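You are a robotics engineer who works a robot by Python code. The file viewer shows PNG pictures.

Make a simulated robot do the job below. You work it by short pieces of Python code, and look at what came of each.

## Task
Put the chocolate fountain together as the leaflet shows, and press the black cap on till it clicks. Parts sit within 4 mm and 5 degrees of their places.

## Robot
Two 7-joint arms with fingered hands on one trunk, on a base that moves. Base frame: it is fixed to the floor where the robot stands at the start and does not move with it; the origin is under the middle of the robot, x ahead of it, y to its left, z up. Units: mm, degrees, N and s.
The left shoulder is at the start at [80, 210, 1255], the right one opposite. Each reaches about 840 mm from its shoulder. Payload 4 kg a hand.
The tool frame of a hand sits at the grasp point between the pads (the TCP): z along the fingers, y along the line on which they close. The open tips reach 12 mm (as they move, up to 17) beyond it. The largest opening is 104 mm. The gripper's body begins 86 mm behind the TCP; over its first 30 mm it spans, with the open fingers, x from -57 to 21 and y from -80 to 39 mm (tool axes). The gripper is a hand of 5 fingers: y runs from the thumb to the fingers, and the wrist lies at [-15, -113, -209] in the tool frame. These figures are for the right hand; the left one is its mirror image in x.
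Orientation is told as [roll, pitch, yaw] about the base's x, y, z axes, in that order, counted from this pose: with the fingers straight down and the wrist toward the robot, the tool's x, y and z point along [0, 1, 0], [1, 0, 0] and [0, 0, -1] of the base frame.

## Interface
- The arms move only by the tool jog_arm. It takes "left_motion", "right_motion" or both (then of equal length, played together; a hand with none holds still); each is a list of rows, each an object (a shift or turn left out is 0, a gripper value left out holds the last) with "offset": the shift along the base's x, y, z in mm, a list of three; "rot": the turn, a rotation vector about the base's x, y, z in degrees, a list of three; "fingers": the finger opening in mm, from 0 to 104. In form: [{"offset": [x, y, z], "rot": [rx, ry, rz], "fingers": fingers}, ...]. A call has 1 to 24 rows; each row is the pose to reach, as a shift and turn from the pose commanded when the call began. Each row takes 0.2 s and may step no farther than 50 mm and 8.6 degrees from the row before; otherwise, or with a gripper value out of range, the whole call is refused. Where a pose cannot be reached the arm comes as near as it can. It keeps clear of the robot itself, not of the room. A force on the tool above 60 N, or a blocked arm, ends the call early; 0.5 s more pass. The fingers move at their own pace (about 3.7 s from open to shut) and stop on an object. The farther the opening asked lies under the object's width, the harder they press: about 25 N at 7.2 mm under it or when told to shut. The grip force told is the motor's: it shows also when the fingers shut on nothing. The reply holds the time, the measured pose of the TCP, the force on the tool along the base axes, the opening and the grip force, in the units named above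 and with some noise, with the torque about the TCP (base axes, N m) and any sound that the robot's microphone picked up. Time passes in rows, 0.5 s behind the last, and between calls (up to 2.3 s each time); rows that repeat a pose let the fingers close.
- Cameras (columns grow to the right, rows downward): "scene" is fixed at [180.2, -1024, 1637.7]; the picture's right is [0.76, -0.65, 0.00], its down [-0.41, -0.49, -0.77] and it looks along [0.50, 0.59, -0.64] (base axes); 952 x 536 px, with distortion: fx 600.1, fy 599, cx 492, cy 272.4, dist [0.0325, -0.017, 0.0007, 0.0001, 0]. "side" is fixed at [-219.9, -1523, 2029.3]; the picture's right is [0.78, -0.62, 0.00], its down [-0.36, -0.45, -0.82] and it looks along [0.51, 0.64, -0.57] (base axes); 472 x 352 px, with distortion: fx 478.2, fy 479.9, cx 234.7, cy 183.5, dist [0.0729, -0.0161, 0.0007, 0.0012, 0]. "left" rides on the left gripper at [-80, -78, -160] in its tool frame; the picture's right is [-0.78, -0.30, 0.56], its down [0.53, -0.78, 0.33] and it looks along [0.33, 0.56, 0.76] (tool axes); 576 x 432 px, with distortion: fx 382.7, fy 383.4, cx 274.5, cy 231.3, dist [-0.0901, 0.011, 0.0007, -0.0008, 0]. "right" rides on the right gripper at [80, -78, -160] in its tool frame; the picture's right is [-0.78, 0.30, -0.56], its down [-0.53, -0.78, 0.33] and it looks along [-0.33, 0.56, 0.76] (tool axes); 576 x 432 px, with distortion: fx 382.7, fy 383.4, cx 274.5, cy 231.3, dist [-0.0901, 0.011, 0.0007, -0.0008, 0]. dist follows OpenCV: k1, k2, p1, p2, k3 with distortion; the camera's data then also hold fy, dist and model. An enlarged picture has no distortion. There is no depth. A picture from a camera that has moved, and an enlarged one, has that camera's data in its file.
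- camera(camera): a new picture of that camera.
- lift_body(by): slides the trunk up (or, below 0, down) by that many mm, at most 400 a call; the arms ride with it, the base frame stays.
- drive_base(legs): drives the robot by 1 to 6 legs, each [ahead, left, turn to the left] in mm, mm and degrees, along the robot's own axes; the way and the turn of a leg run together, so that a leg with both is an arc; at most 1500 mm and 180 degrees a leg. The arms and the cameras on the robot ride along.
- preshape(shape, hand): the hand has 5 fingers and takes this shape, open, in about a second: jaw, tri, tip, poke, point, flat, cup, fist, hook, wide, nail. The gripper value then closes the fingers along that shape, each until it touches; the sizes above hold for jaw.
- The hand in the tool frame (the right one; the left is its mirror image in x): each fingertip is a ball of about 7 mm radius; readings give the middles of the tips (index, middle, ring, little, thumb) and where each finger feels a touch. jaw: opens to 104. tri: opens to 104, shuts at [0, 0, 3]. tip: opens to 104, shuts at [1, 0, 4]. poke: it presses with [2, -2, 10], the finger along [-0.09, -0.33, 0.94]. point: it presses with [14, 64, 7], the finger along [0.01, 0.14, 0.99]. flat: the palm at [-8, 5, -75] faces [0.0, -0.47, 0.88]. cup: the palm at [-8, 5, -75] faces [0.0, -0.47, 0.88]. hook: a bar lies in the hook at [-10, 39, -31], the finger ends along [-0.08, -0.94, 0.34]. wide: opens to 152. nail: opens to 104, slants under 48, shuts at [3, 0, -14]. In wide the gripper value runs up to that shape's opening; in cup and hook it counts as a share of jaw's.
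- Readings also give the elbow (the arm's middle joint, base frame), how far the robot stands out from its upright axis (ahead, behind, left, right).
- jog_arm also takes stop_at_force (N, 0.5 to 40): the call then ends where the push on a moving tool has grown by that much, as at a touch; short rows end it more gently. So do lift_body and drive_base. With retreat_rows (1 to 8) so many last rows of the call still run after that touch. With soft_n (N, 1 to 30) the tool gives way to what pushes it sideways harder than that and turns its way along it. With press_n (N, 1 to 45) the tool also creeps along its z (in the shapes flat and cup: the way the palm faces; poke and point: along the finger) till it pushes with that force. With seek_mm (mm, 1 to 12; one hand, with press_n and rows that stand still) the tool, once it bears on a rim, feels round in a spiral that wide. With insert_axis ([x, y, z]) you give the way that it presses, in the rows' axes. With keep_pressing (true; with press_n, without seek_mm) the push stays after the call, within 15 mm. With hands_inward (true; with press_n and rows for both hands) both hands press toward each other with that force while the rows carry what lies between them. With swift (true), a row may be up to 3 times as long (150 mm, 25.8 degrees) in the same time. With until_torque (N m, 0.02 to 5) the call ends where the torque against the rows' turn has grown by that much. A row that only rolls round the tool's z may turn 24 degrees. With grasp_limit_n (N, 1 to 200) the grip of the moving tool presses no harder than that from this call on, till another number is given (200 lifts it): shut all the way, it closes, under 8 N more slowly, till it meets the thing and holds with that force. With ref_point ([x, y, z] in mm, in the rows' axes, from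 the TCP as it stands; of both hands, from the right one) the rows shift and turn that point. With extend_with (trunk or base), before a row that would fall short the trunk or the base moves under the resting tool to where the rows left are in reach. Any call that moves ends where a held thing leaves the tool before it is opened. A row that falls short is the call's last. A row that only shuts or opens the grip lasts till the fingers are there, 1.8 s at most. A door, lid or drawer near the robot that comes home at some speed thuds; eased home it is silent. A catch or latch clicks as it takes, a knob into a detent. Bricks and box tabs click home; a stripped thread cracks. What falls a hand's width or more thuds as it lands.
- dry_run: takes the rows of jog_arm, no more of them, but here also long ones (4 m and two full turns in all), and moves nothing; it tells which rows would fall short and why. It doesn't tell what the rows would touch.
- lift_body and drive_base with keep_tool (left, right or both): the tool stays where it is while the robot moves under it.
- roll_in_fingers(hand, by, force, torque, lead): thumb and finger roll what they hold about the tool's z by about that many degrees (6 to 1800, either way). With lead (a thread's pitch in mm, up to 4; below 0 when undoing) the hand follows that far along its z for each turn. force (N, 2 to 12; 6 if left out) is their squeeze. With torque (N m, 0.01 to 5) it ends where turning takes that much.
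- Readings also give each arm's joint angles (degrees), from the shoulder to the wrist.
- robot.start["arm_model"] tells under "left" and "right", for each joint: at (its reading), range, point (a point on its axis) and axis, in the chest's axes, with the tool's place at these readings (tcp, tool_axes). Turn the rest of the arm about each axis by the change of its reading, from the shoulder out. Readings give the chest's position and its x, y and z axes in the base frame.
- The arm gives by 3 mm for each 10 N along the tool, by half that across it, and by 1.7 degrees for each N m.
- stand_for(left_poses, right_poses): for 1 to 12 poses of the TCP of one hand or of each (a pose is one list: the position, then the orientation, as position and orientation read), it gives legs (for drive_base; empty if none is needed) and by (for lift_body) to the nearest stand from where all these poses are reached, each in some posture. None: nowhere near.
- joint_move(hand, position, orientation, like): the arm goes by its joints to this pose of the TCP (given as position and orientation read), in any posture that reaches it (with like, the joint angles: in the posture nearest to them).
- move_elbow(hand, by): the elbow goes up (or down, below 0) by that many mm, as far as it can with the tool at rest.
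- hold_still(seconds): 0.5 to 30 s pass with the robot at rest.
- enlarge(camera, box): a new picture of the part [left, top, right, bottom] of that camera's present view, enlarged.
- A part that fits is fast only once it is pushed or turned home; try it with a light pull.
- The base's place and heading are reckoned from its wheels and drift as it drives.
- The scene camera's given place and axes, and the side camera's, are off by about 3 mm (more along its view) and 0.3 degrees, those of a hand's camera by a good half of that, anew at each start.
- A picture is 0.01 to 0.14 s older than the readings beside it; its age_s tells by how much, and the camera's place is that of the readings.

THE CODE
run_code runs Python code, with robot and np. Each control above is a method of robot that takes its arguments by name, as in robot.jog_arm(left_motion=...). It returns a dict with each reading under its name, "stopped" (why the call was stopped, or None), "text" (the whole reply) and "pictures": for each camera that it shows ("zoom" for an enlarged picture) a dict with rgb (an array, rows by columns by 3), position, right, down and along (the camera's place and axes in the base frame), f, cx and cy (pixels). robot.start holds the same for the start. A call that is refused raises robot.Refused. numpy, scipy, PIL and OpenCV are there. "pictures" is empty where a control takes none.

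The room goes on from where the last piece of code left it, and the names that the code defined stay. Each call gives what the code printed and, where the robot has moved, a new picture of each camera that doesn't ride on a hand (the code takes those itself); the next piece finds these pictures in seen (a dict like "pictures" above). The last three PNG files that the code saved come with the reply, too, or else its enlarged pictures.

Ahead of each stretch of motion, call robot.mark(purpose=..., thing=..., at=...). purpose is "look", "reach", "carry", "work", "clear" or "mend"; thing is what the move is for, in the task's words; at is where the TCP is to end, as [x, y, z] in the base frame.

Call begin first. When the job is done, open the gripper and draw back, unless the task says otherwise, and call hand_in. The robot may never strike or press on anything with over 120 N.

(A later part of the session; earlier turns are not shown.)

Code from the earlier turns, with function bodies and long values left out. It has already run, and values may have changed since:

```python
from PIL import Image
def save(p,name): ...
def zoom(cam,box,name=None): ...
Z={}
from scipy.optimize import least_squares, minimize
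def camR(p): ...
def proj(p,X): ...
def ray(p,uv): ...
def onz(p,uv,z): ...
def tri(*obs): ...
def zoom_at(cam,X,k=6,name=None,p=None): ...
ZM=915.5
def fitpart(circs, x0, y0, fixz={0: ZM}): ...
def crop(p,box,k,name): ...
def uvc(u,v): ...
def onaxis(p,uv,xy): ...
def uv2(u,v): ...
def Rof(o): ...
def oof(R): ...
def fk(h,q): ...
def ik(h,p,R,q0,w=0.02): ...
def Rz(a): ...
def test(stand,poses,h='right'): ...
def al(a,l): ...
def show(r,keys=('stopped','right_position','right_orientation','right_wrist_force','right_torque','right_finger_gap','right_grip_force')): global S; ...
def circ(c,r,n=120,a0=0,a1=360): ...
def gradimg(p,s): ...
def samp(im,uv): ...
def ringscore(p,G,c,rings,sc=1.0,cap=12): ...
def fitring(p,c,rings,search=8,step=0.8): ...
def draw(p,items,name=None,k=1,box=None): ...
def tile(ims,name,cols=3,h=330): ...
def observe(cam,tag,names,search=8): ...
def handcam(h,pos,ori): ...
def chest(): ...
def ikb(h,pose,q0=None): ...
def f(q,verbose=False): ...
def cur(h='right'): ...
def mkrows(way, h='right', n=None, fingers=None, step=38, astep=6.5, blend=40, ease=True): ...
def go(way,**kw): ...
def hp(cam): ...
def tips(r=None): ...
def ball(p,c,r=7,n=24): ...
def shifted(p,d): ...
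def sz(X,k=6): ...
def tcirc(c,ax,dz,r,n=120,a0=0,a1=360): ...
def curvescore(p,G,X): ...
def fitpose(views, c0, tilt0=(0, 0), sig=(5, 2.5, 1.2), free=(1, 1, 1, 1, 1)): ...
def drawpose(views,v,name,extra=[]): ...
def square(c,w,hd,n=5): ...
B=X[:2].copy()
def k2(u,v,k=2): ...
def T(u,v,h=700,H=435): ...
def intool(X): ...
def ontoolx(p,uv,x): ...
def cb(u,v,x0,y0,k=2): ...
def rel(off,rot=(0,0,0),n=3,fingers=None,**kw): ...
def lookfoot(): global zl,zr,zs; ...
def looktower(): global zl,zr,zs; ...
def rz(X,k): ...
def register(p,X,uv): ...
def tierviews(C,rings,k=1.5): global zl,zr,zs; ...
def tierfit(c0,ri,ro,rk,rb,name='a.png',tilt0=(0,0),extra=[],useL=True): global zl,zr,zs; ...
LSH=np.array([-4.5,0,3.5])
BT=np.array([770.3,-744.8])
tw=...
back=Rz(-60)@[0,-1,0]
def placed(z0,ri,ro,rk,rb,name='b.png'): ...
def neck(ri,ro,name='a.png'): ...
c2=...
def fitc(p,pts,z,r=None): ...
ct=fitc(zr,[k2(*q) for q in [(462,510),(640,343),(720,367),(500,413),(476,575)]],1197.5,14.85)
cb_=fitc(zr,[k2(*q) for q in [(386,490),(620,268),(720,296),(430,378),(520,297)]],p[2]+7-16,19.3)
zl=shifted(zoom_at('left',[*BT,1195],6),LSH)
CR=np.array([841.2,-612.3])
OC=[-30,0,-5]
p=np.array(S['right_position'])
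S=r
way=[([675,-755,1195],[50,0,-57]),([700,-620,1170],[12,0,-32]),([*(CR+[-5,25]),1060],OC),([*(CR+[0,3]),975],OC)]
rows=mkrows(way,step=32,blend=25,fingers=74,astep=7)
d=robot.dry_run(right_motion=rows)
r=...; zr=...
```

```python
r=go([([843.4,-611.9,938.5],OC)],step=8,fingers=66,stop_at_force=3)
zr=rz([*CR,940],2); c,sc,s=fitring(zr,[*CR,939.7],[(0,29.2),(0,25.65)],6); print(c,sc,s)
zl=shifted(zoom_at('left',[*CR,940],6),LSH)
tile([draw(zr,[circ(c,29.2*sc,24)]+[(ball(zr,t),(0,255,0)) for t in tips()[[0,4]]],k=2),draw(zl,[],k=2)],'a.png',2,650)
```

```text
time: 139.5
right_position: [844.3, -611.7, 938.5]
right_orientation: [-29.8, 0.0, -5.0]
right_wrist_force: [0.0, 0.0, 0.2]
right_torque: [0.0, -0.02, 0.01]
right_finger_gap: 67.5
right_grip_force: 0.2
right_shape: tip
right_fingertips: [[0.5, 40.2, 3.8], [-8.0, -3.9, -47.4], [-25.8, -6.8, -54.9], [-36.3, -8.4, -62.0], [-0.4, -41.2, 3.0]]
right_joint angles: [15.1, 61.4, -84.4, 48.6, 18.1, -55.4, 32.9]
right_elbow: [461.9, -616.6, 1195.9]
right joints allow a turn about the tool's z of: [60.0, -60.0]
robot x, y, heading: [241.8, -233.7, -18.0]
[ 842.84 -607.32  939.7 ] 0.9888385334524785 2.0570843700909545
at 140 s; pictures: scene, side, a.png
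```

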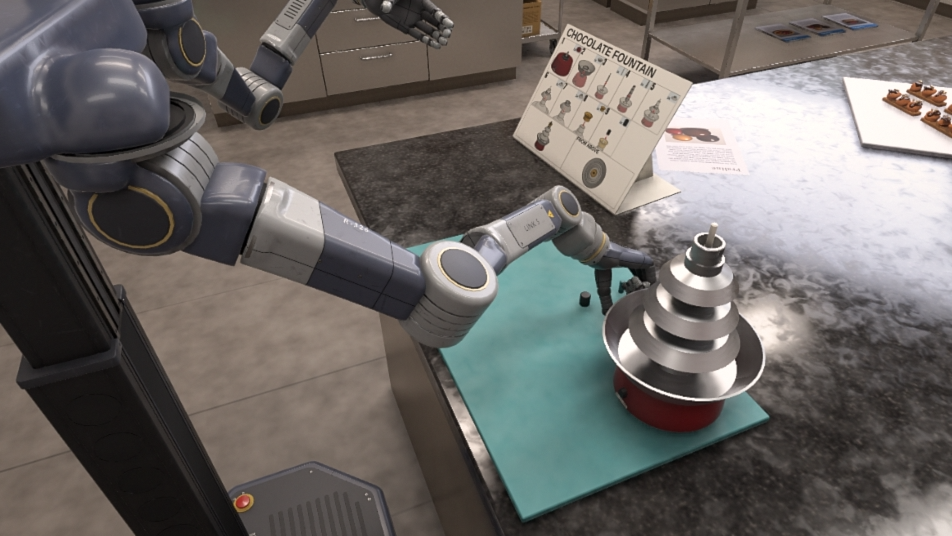

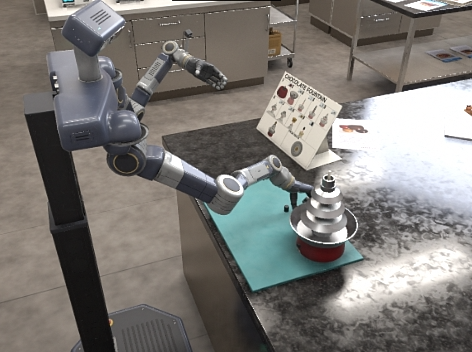

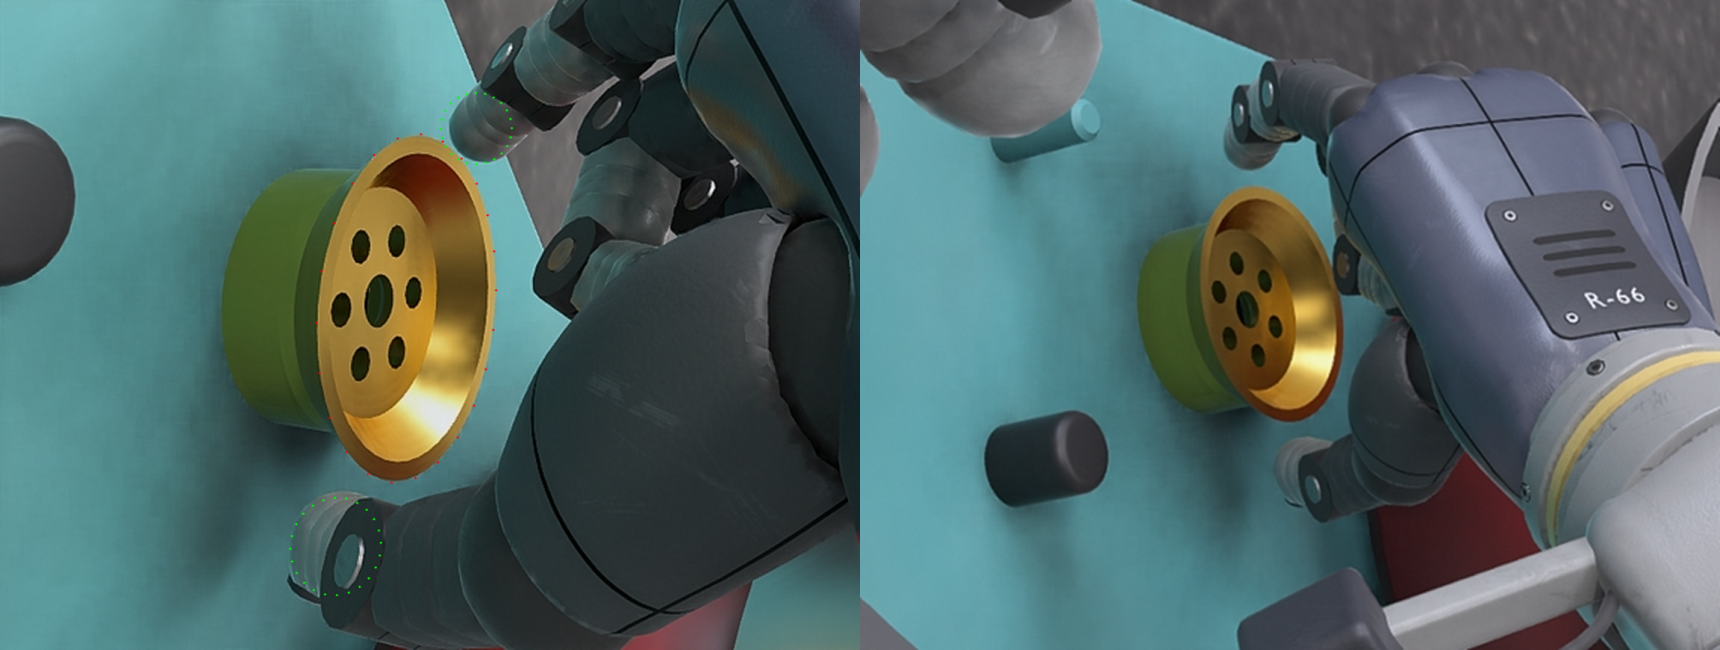

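```python
C0=np.array([841.2,-612.3,939.7])
for rr in (29.2,25.65):
    print(rr,fitring(zr,c,[(0,rr)],0.8))
ch,sc,s=fitring(zr,c-[0,0,7.7],[(0,4.55)],3); print('hole',ch,sc)
cl,sc,s=fitring(zl,C0,[(0,29.2),(0,25.65),(-7.7,4.55)],6); print(cl,sc,s)
zl_=register(zl,C0,proj(zl,cl)[0]); zr_=register(zr,C0,proj(zr,c)[0])
for n,a,b_ in [('index',(483,127),(1250,146)),('thumb',(335,542),(1301,466)),('iDIP',(502,54),(1241,111)),('tIP',(348,560),(1313,494)),('mDIP',(562,255),(1344,262))]:
    X,e=tri((zr_,T(*a,650)),(zl_,T(b_[0]-860,b_[1],650))); print(n,Rz(5)@(X-C0),e)
zs=sz([*CR,975],6); R_=Rof(S['right_orientation']); p=np.array(S['right_position'])
draw(zs,[(ball(zs,t),(0,255,0)) for t in tips()]+[circ(C0,29.2,30)],'a.png',k=2,box=[250,60,750,480])
```

```text
29.2 (array([ 842.78, -607.21,  939.7 ]), np.float64(0.978236926153081), np.float64(2.191519917485738))
25.65 (array([ 842.79, -607.3 ,  939.7 ]), np.float64(0.996288706313836), np.float64(2.1787533361150726))
hole [ 842.73 -607.    932.  ] 0.9928095382041794
[ 842.11 -610.86  939.7 ] 1.0003129323589255 2.0434673135674406
index [39.11 -0.69  0.1 ] [0.0, 0.0]
thumb [-39.46  -6.76  -4.3 ] [0.1, 0.1]
iDIP [45.56 12.72  8.  ] [0.3, 0.3]
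tIP [-48.21  22.08  18.  ] [0.1, 0.1]
mDIP [ 4.29 11.72 30.2 ] [0.0, 0.0]
at 140 s; pictures: a.png
```

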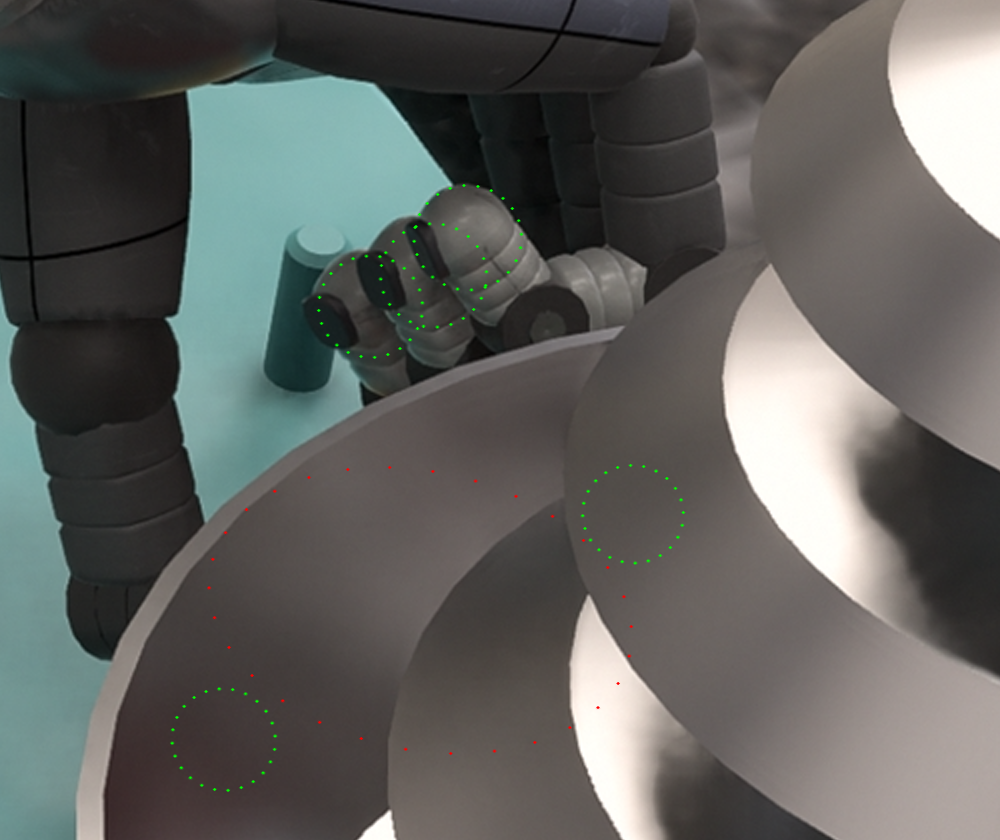

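```python
d=Rz(-5)@[0.3,1.8,-2.6]
rows=[{'offset':list(d),'fingers':65},{'offset':list(d),'fingers':63},{'offset':list(d),'fingers':38}]
r=robot.jog_arm(right_motion=rows,grasp_limit_n=11); show(r); PICK=np.array(S['right_position'])
CRV=[(24.2,28.8),(24.2,25.65),(16.5,4.55)]
zr=rz([*CR,940],2); zl=shifted(zoom_at('left',[*CR,940],6),LSH)
views=[(zr,CRV+[(0,22.3,30,190)])]; v,s=fitpose(views,[842.8,-608,915.5]); print(v,s)
views2=[(zl,CRV+[(0,22.3,10,170)])]; v2,s=fitpose(views2,[842,-611,915.5],free=(1,1,0,1,1)); print(v2,s)
drawpose(views+views2,v,'a.png')
```

```text
time: 141.1
right_position: [841.8, -610.2, 937.1]
right_orientation: [-29.8, 0.0, -5.0]
right_wrist_force: [0.1, 0.5, -0.6]
right_mean force: [-0.09, 0.13, 0.2]
right_torque: [-0.01, 0.01, -0.02]
right_finger_gap: 43.4
right_grip_force: 11.2
right_shape: tip
right_fingertips: [[0.8, 26.2, 3.6], [-8.1, -4.2, -52.9], [-24.6, -8.5, -61.5], [-36.4, -7.9, -66.5], [0.0, -27.2, 2.5]]
right_touch: [[0.1, 23.7, -0.1], -, -, -, [0.0, -23.9, -1.4]]
right_joint angles: [14.6, 61.2, -84.4, 48.0, 17.9, -55.2, 33.2]
right_elbow: [461.3, -614.5, 1195.4]
right joints allow a turn about the tool's z of: [50.0, -60.0]
robot x, y, heading: [241.8, -233.7, -18.0]
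[ 842.8 -605.2  924.6    1.4   -5.9] 1.9501988227913216
[ 843.17 -613.5   915.5     0.24   -1.92] 1.0734639008983418
at 141 s; pictures: scene, side, a.png
```

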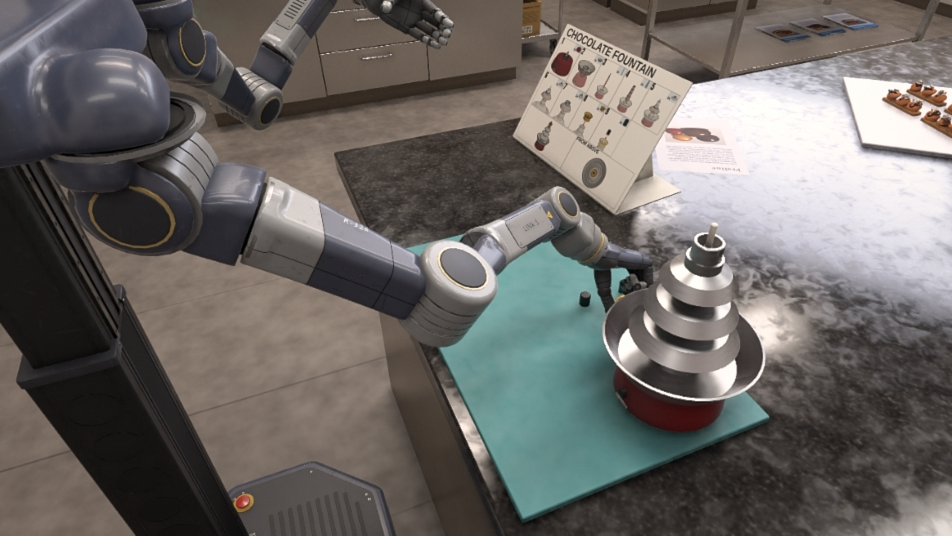

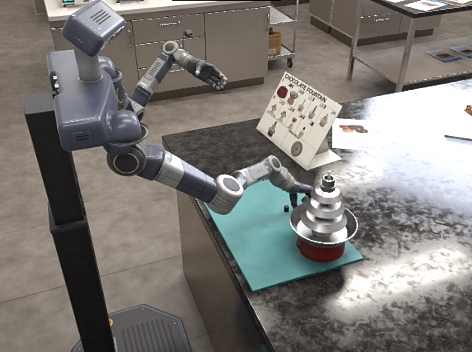

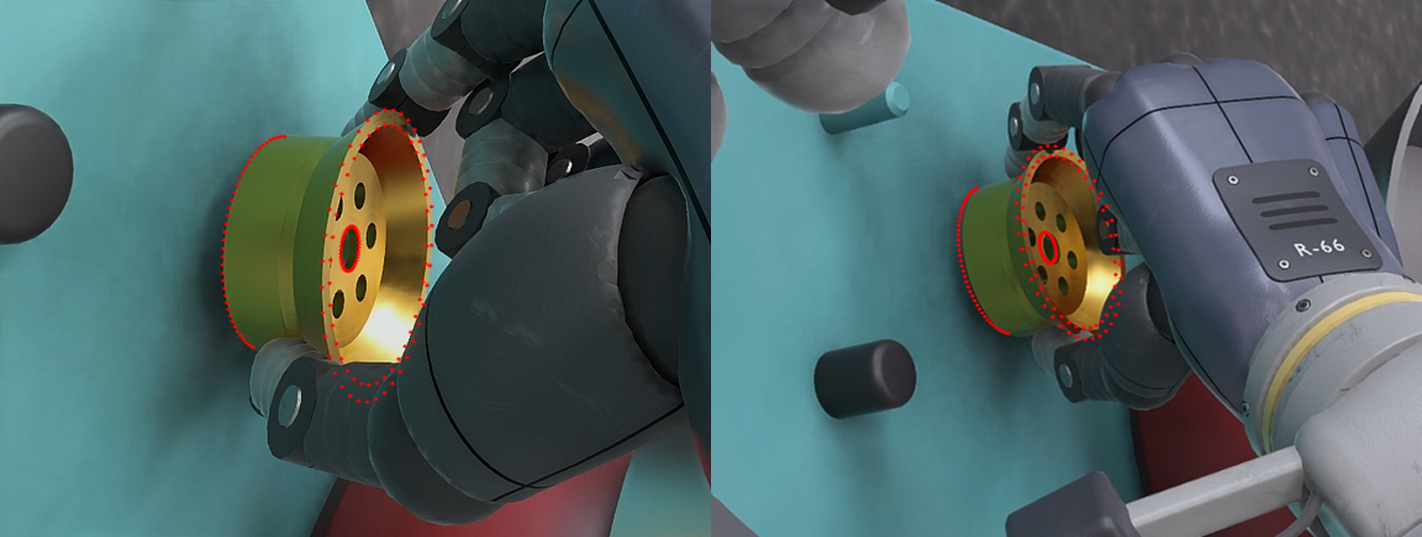

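```python
p=np.array(S['right_position']); robot.mark(purpose='carry',thing='crown',at=[*B,1197])
OC2=[-35,-1,-22]
off=Rof(OC2)@Rof(S['right_orientation']).T@(np.array([842.5,-609,924.6])-p); print(off)
t=B-off[:2]
way=[(p+[0,3,25],None),(p+[2,14,110],None),([815,-660,1240],[-34,-1,-16]),([*t,1254],OC2),([*t,1244],OC2)]
rows=mkrows(way,step=24,blend=25); d=robot.dry_run(right_motion=rows); print(len(rows),d['text'].split('\n')[0])
def crownfit(c0,t0=(0,0)):
    global zr,zs,zl
    C=np.array(c0)+[0,0,8]; zr=rz(C,2); zs=sz(C,6); zl=shifted(zoom_at('left',C,6),LSH)
    vs=[(zs,CRV+[(0,22.3,130,290)])]; vr=[(zr,[(24.2,28.8,-150,100),(24.2,25.65,-150,100),(16.5,4.55),(0,22.3,10,160)])]
    v1,s=fitpose(vs,c0,t0,sig=(9,5,2.5,1.2)); print('scene',v1,s)
    v2,s=fitpose(vr,v1[:3],v1[3:],sig=(9,5,2.5,1.2)); print('hand',v2,s)
    ex=[(circ([*B,1221.5],4,12),(0,255,0)),(circ([*BT,1197.5],15,24),(0,255,0))]
    ims=[draw(q,[tcirc(v_[:3],np.radians(v_[3:]),rg[0],rg[1],24,*rg[2:]) for rg in rs]+ex,k=2) for (q,rs),v_ in [(vs[0],v1),(vr[0],v2),((zl,CRV[:1]+[(0,22.3,10,170)]),v1)]]
    Image.fromarray(ims[0][100:1000,450:1450]).save('a.png'); tile(ims[1:],'b.png',2,650); return v1,v2
if 'every row' in d['text']:
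    r=robot.jog_arm(right_motion=rows); show(r)
    v1,v2=crownfit(np.array(S['right_position'])+off)
```

```text
[  0.8   -0.19 -12.55]
19 every row is in reach
time: 145.3
right_position: [770.7, -746.0, 1242.0]
right_orientation: [-35.4, -0.8, -22.0]
right_wrist_force: [0.0, -0.7, -1.1]
right_torque: [-0.01, -0.03, 0.02]
right_finger_gap: 41.4
right_grip_force: 11.1
right_shape: tip
right_fingertips: [[0.4, 27.1, 3.8], [-8.2, -2.3, -58.4], [-24.6, -5.6, -65.2], [-37.4, -5.6, -70.9], [0.0, -27.2, 2.5]]
right_touch: [[-0.1, 23.4, -1.4], -, -, -, [-0.1, -23.8, -1.9]]
right_joint angles: [31.5, 87.9, -69.5, 67.3, 31.9, -90.4, 17.8]
right_elbow: [429.7, -697.7, 1326.9]
right joints allow a turn about the tool's z of: [90.0, -80.0]
robot x, y, heading: [241.8, -233.7, -18.0]
scene [ 765.54 -748.47 1233.      0.78   -0.47] 2.2436050431188828
hand [ 771.02 -743.09 1230.4     0.46   -0.34] 2.1761956421848505
at 145 s; pictures: scene, side, a.png, b.png
```

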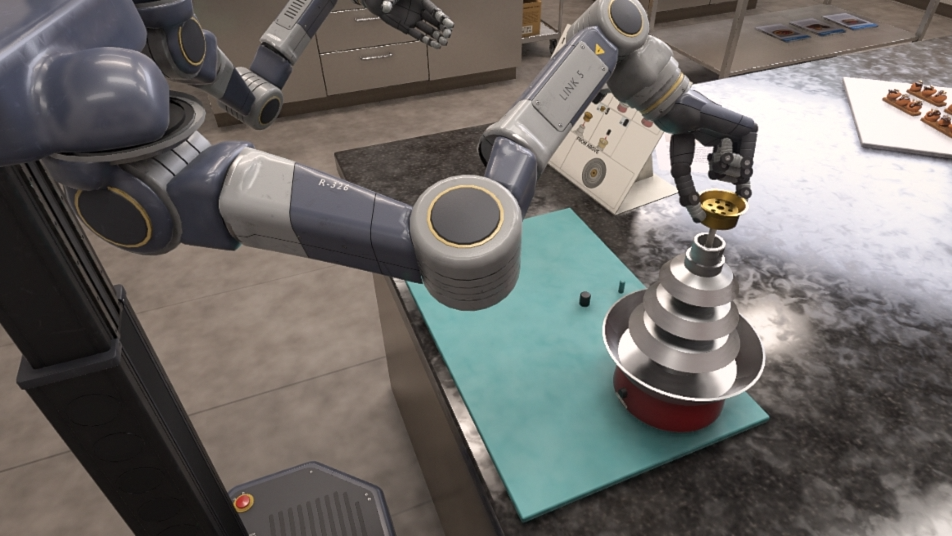

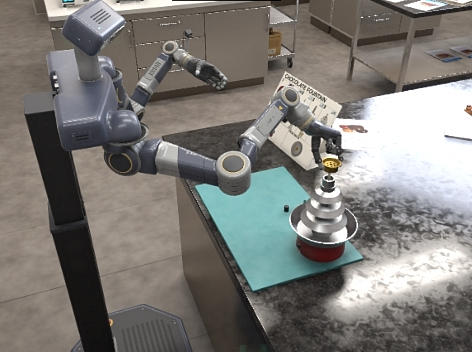

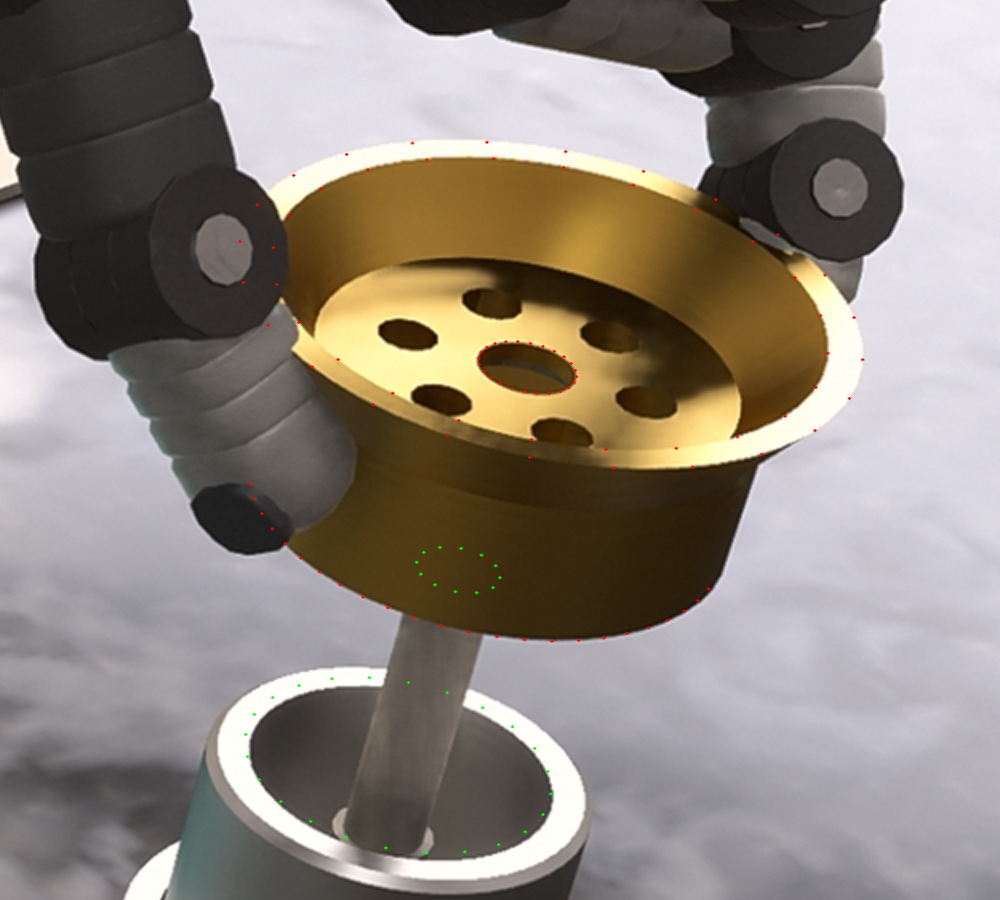

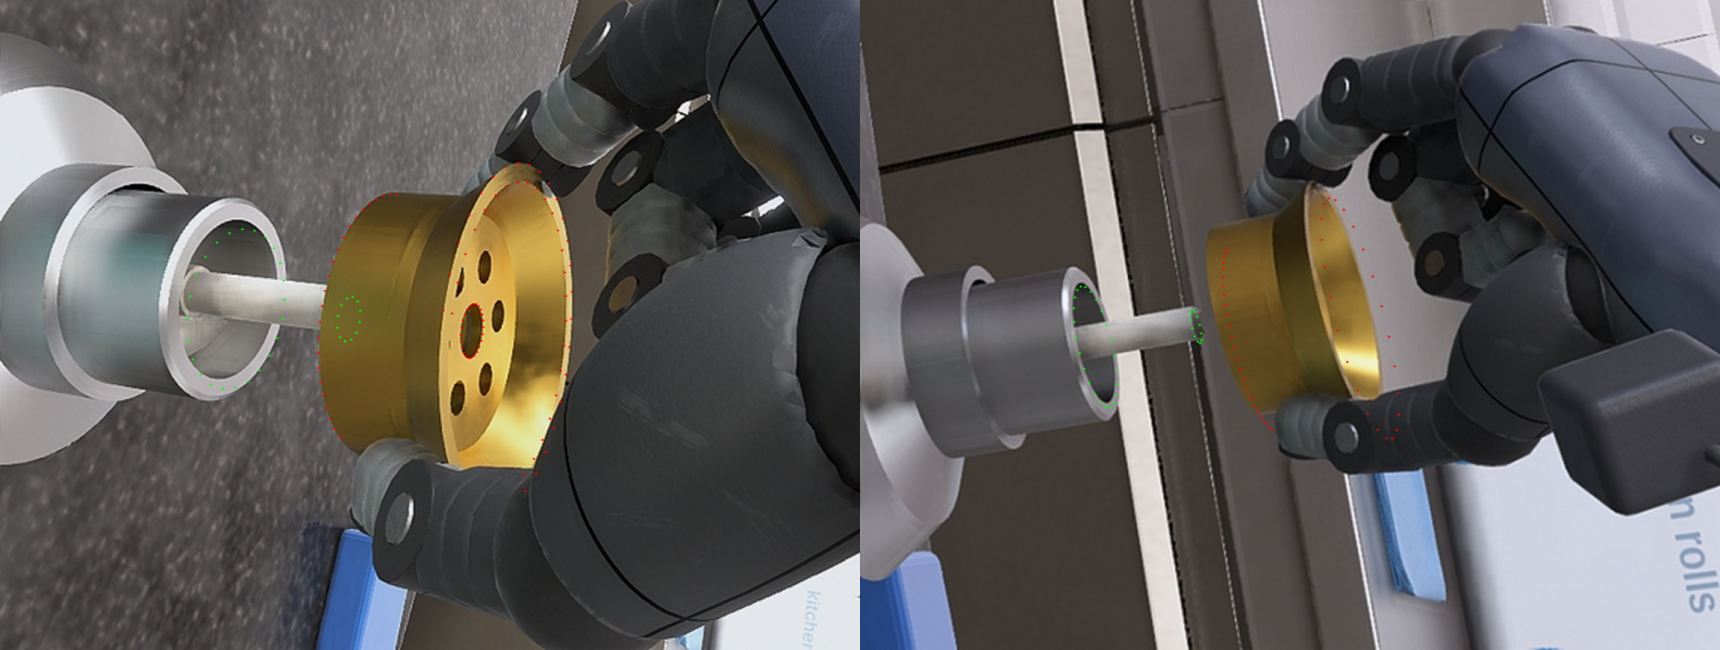

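```python
def crownrel(c0):
    ct,sc,s=fitring(zs,[*BT,1197.5],[(0,14.85)],3); print('tower top (scene)',ct,sc,s)
    cl,sc,s=fitring(zl,ct,[(0,14.85)],5); zl_=register(zl,ct,proj(zl,cl)[0]); print(cl,sc,s)
    cr,sc,s=fitring(zr,ct,[(0,14.85)],5); zr_=register(zr,ct,proj(zr,cr)[0]); print(cr,sc,s)
    vs=(zs,CRV+[(0,22.3,130,290)]); vl=(zl_,[(24.2,28.8),(24.2,25.65),(0,22.3,10,170)]); vr=(zr_,[(24.2,28.8,-150,100),(24.2,25.65,-150,100),(16.5,4.55),(0,22.3,10,160)])
    v,s=fitpose([vs,vl],c0); print('S+L',v,s)
    w,s=fitpose([vs,vr],v[:3]); print('S+R',w,s)
    drawpose([vs,vl,vr],v,'a.png',[(circ(ct,14.85,24),(0,255,0)),(circ([*B,1221.5],4,12),(0,255,0))]); return v,ct
v,ct=crownrel([771,-746,1229.3])
```

```text
tower top (scene) [ 769.36 -745.79 1197.5 ] 1.0009735782061244 2.727560729896845
[ 771.37 -744.4  1197.5 ] 0.996716160987045 2.425978900167058
[ 771.72 -741.84 1197.5 ] 0.996809223162839 2.1799345751933905
S+L [ 768.7  -747.1  1230.95    0.53   -0.41] 1.9309868007482094
S+R [ 768.81 -747.18 1230.96    0.26   -0.12] 2.1066091100051496
at 145 s; pictures: a.png
```

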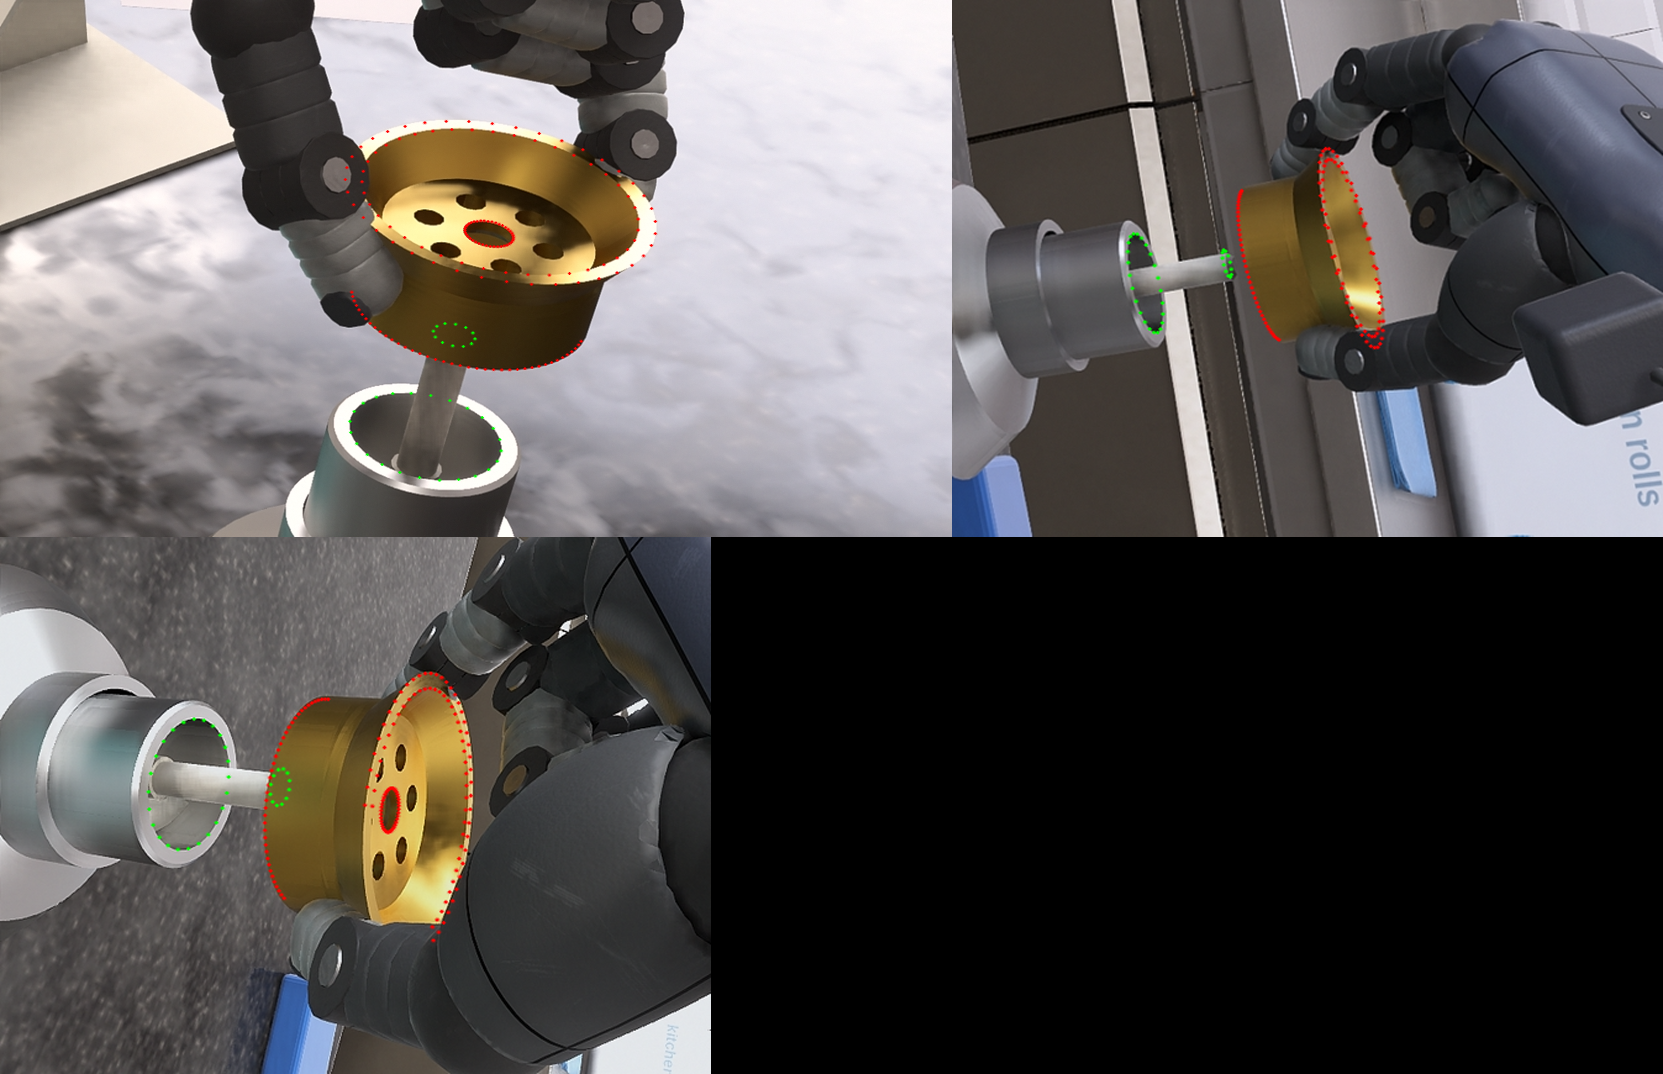

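```python
rows=[{'offset':[0.7,1.3,-float(z)]} for z in (3,8,13,17,19,21,23,25,27,29)]
r=robot.jog_arm(right_motion=rows,stop_at_force=2.5); show(r)
C=np.array([*BT,S['right_position'][2]-11]); zr=rz(C+[0,0,8],2); zs=sz(C+[0,0,8],6); zl=shifted(zoom_at('left',C,6),LSH)
Image.fromarray(draw(zs,[],k=2)[100:1000,450:1450]).save('a.png'); tile([draw(zr,[],k=2),draw(zl,[],k=3,box=[130,90,450,350])],'b.png',2,650)
```

```text
time: 147.9
right_position: [772.2, -745.3, 1213.5]
right_orientation: [-35.3, -0.9, -22.1]
right_wrist_force: [-0.3, 0.1, 0.4]
right_torque: [0.01, 0.01, -0.02]
right_finger_gap: 41.4
right_grip_force: 10.2
right_shape: tip
right_fingertips: [[0.4, 27.1, 3.8], [-8.2, -2.3, -58.4], [-24.6, -5.6, -65.2], [-37.4, -5.6, -70.9], [0.0, -27.2, 2.5]]
right_touch: [[0.4, 23.4, -0.6], -, -, -, [-0.2, -24.1, -1.8]]
right_joint angles: [32.1, 85.4, -72.0, 68.3, 30.8, -88.5, 20.3]
right_elbow: [428.6, -696.3, 1312.2]
right joints allow a turn about the tool's z of: [90.0, -80.0]
robot x, y, heading: [241.8, -233.7, -18.0]
at 148 s; pictures: scene, side, a.png, b.png
```

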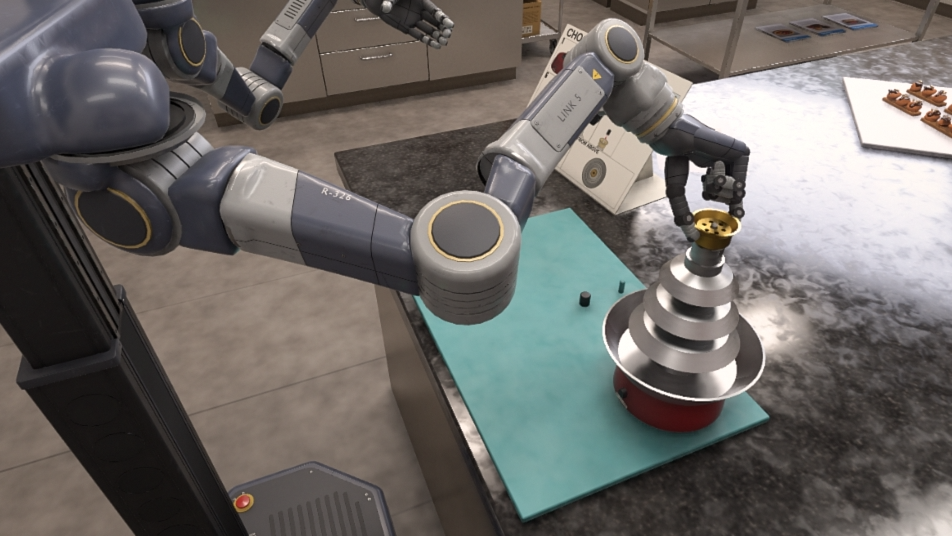

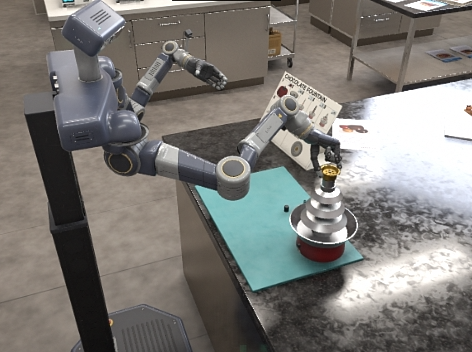

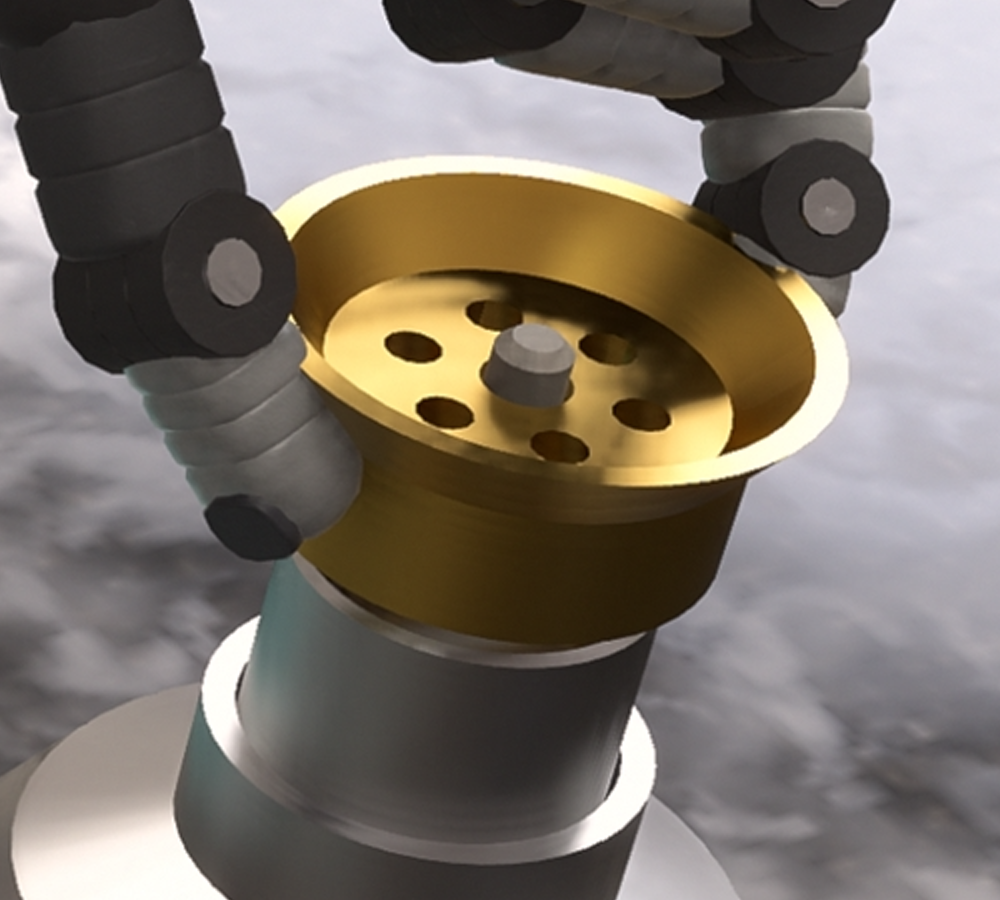

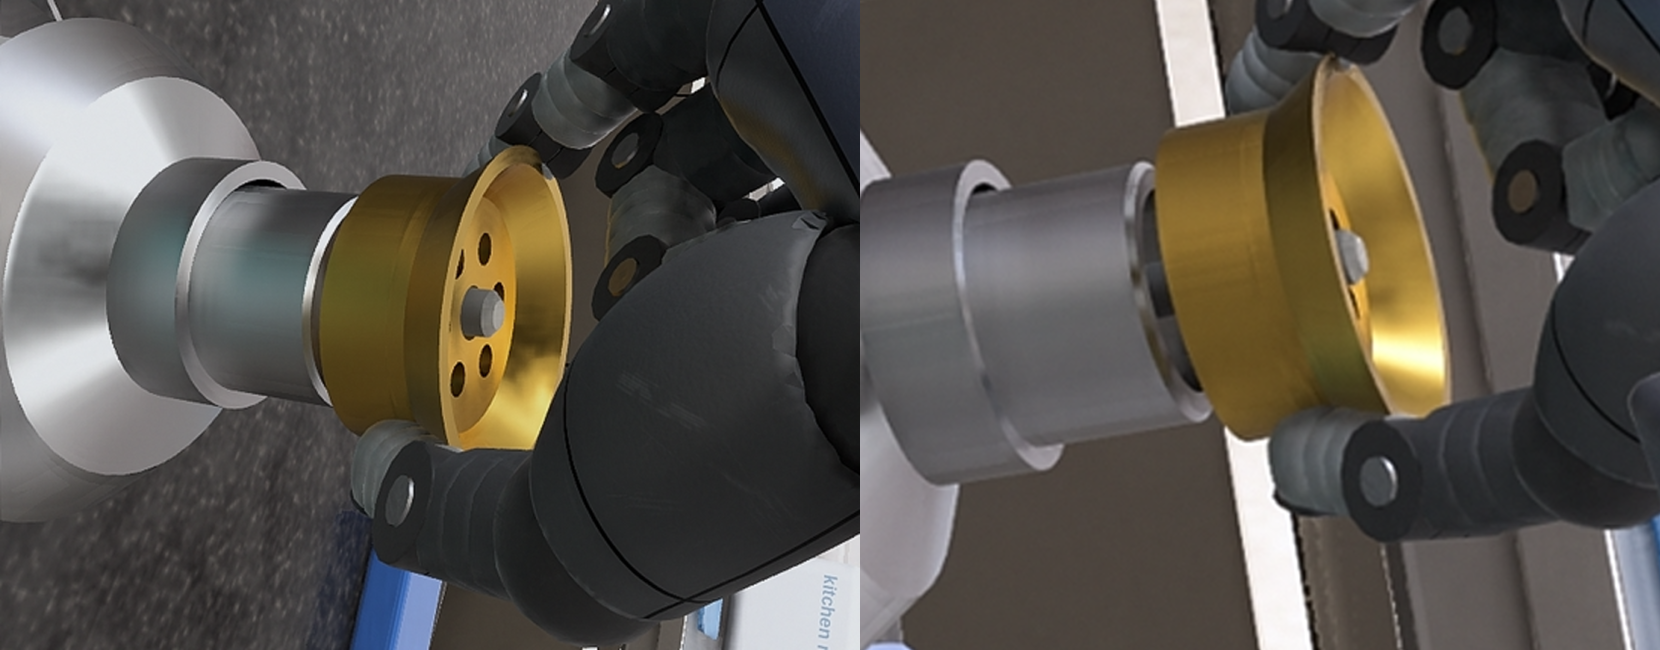

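```python
rows=[{'offset':[0,0,-float(z)]} for z in (2,4,6,8,10,13,16,18,20,22,24,26)]
r=robot.jog_arm(right_motion=rows,stop_at_force=3); show(r)
C=np.array([*BT,S['right_position'][2]-11]); zr=rz(C+[0,0,8],2); zs=sz(C+[0,0,8],6); zl=shifted(zoom_at('left',C,6),LSH)
v,s=fitpose([(zs,CRV[:2]+[(0,22.3,130,290)])],[769.4,-745.8,C[2]],free=(0,1,1,1,1),sig=(9,5,2.5,1.2)); print(v,s)
Image.fromarray(draw(zs,[],k=2)[100:1000,450:1450]).save('a.png'); tile([draw(zr,[],k=2),draw(zl,[],k=3,box=[130,90,450,350])],'b.png',2,650)
```

```text
time: 150.4
right_position: [772.5, -744.0, 1197.8]
right_orientation: [-35.5, -0.9, -22.1]
right_wrist_force: [0.2, -0.6, 0.5]
right_torque: [-0.01, 0.03, 0.03]
right_finger_gap: 41.0
right_grip_force: 10.6
right_shape: tip
right_fingertips: [[0.4, 27.1, 3.8], [-8.2, -2.3, -58.4], [-24.6, -5.6, -65.2], [-37.4, -5.6, -70.9], [0.0, -27.2, 2.5]]
right_touch: [[0.2, 24.0, 0.9], -, -, -, [-1.6, -23.1, -1.6]]
right_joint angles: [32.2, 83.3, -72.8, 68.8, 29.2, -87.5, 21.4]
right_elbow: [429.1, -696.4, 1302.3]
right joints allow a turn about the tool's z of: [90.0, -80.0]
robot x, y, heading: [241.8, -233.7, -18.0]
stopped in row 10 (right hand): the force on the tool changed by as much as was asked; the commanded pose now lies on the row's line, as far along as the tool got
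[ 769.4  -745.57 1185.93    0.02   -0.49] 1.8534127528073492
at 150 s; pictures: scene, side, a.png, b.png
```

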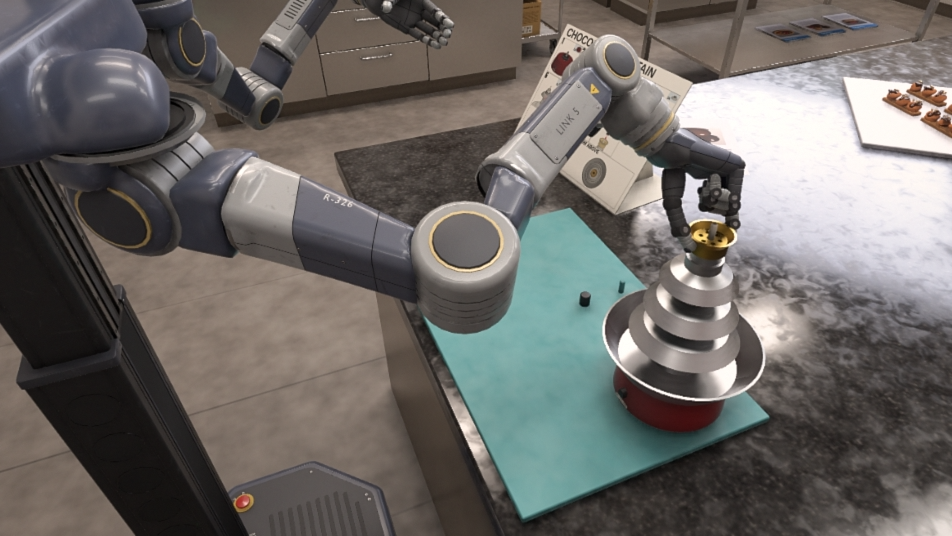

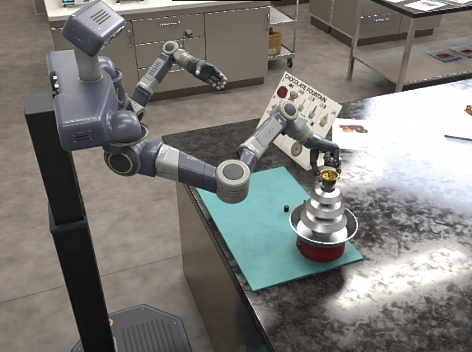

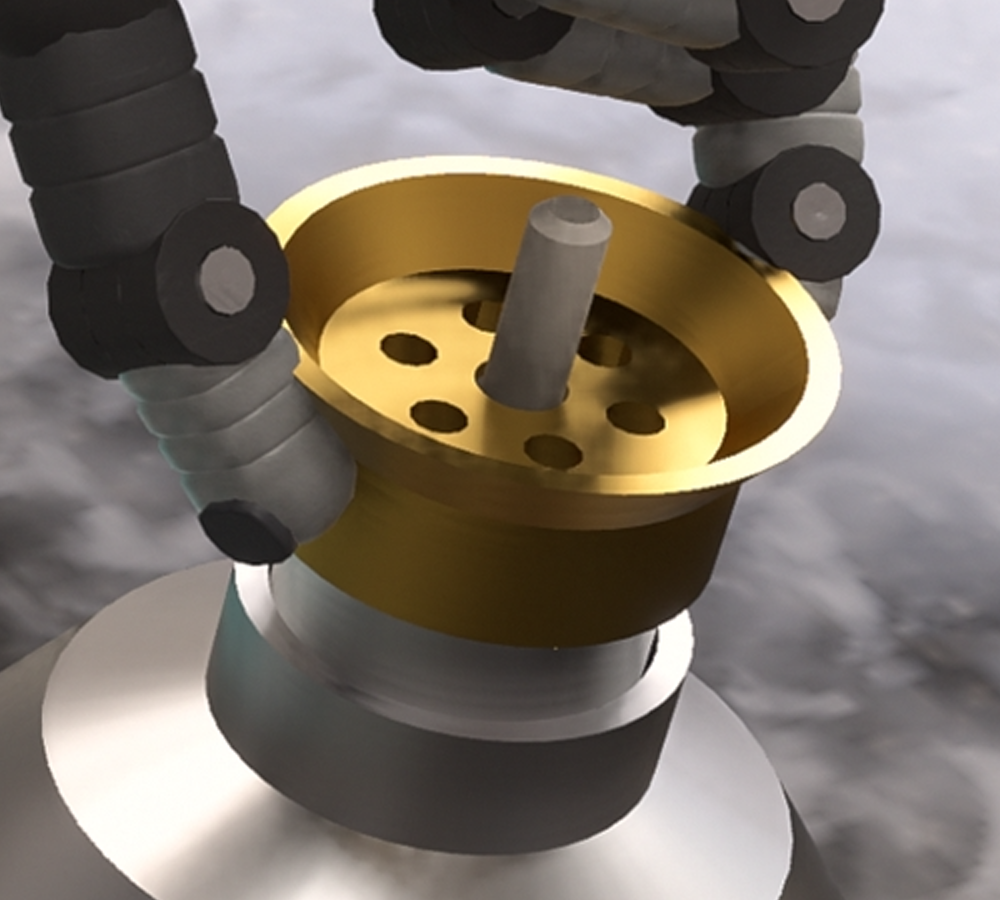

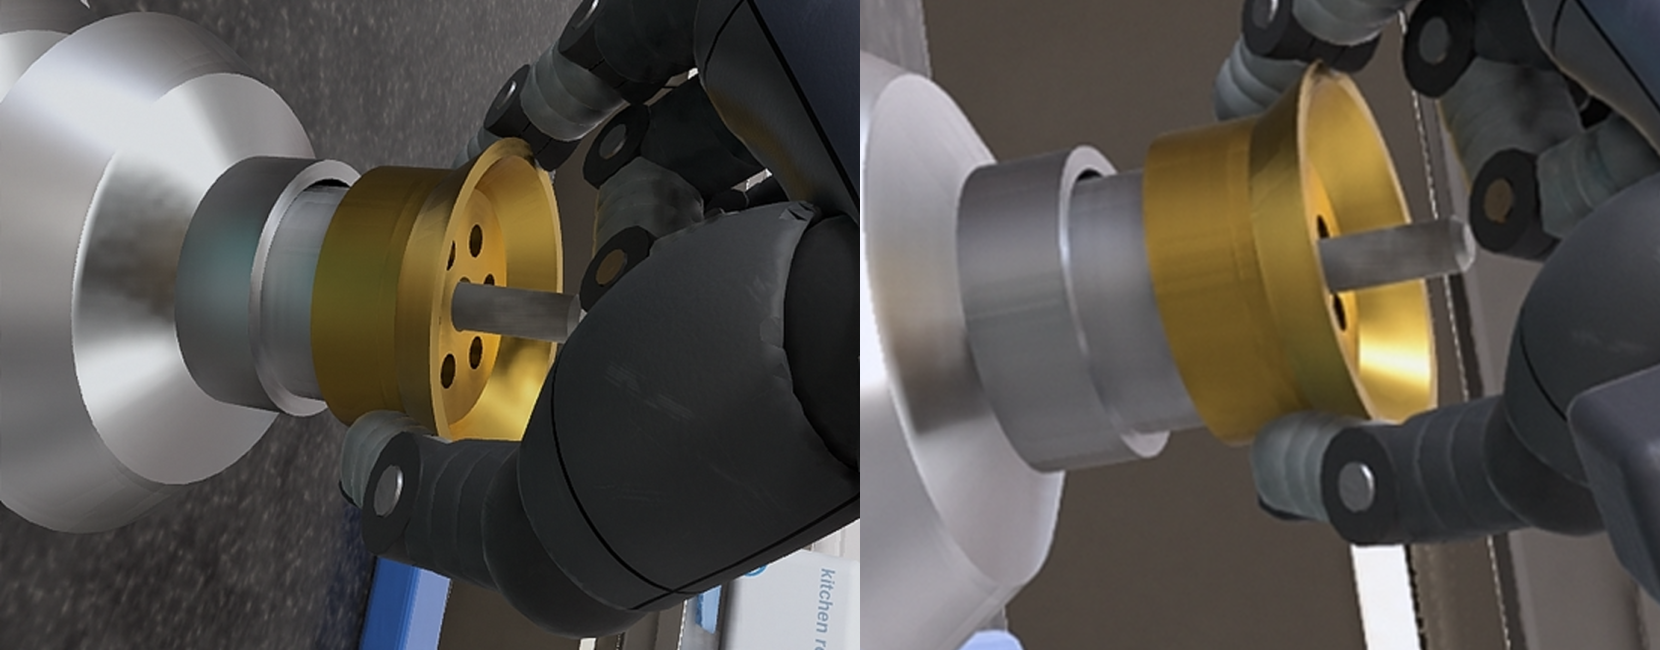

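```python
CP=np.array([817.7,-531.2]); p=np.array(S['right_position'])
robot.mark(purpose='clear',thing='crown',at=list(p+[12,40,55]))
rows=[{'fingers':72}]+mkrows([(p+[12,40,55],None)],fingers=78,step=22)
r=robot.jog_arm(right_motion=rows); S=r; print(r['stopped'],r['right_wrist_force'])
robot.mark(purpose='reach',thing='black cap',at=[*CP,930])
r=robot.preshape(shape='tri',hand='right'); S=r
OP=[0,0,-15]
way=[([805,-590,1235],[-22,0,-19]),([*CP,1060],OP),([*CP,962],OP)]
rows=mkrows(way,step=30,blend=40,fingers=40); d=robot.dry_run(right_motion=rows); print(len(rows),d['text'].split('\n')[0])
if 'every row' in d['text']:
    r=robot.jog_arm(right_motion=rows); show(r)
    zr=rz([*CP,940],2.5); zs=sz([*CP,945],6); ex=[circ([*CP,ZM],9,24),circ([*CP,ZM+19],9,24)]
    tile([draw(q,ex+[(ball(q,t),(0,255,0)) for t in tips()[[0,1,4]]],k=2) for q in (zr,zs)],'a.png',2,600)
    zs=sz([*BT,1200],6); Z['sCrown']=zs
    v,s=fitpose([(zs,CRV[:2]+[(0,22.3,130,290)])],[769.4,-745.8,1186],free=(0,1,1,1,1)); print(v,s)
    draw(zs,[circ([769.4,-745.5,1221.5],4,12)],'b.png',k=3,box=[330,100,650,420])
```

```text
None [-0.7, 0.3, -0.2]
15 every row is in reach
time: 157.5
right_position: [816.9, -531.7, 962.4]
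right_orientation: [0.2, -0.2, -15.2]
right_wrist_force: [-0.2, 0.1, -1.0]
right_torque: [-0.02, -0.01, -0.01]
right_finger_gap: 40.2
right_grip_force: 0.1
right_shape: tri
right_fingertips: [[8.7, 25.9, 3.9], [-8.9, 27.4, 3.5], [-24.1, -7.7, -55.4], [-35.9, -7.3, -61.9], [0.4, -28.2, 3.1]]
right_joint angles: [22.9, 53.9, -70.9, 65.5, 27.0, -59.4, 40.0]
right_elbow: [418.2, -626.2, 1162.5]
right joints allow a turn about the tool's z of: [80.0, -80.0]
robot x, y, heading: [241.8, -233.7, -18.0]
[ 769.4  -745.44 1185.72   -0.45   -0.13] 2.0498407429748795
at 158 s; pictures: scene, side, a.png, b.png
```

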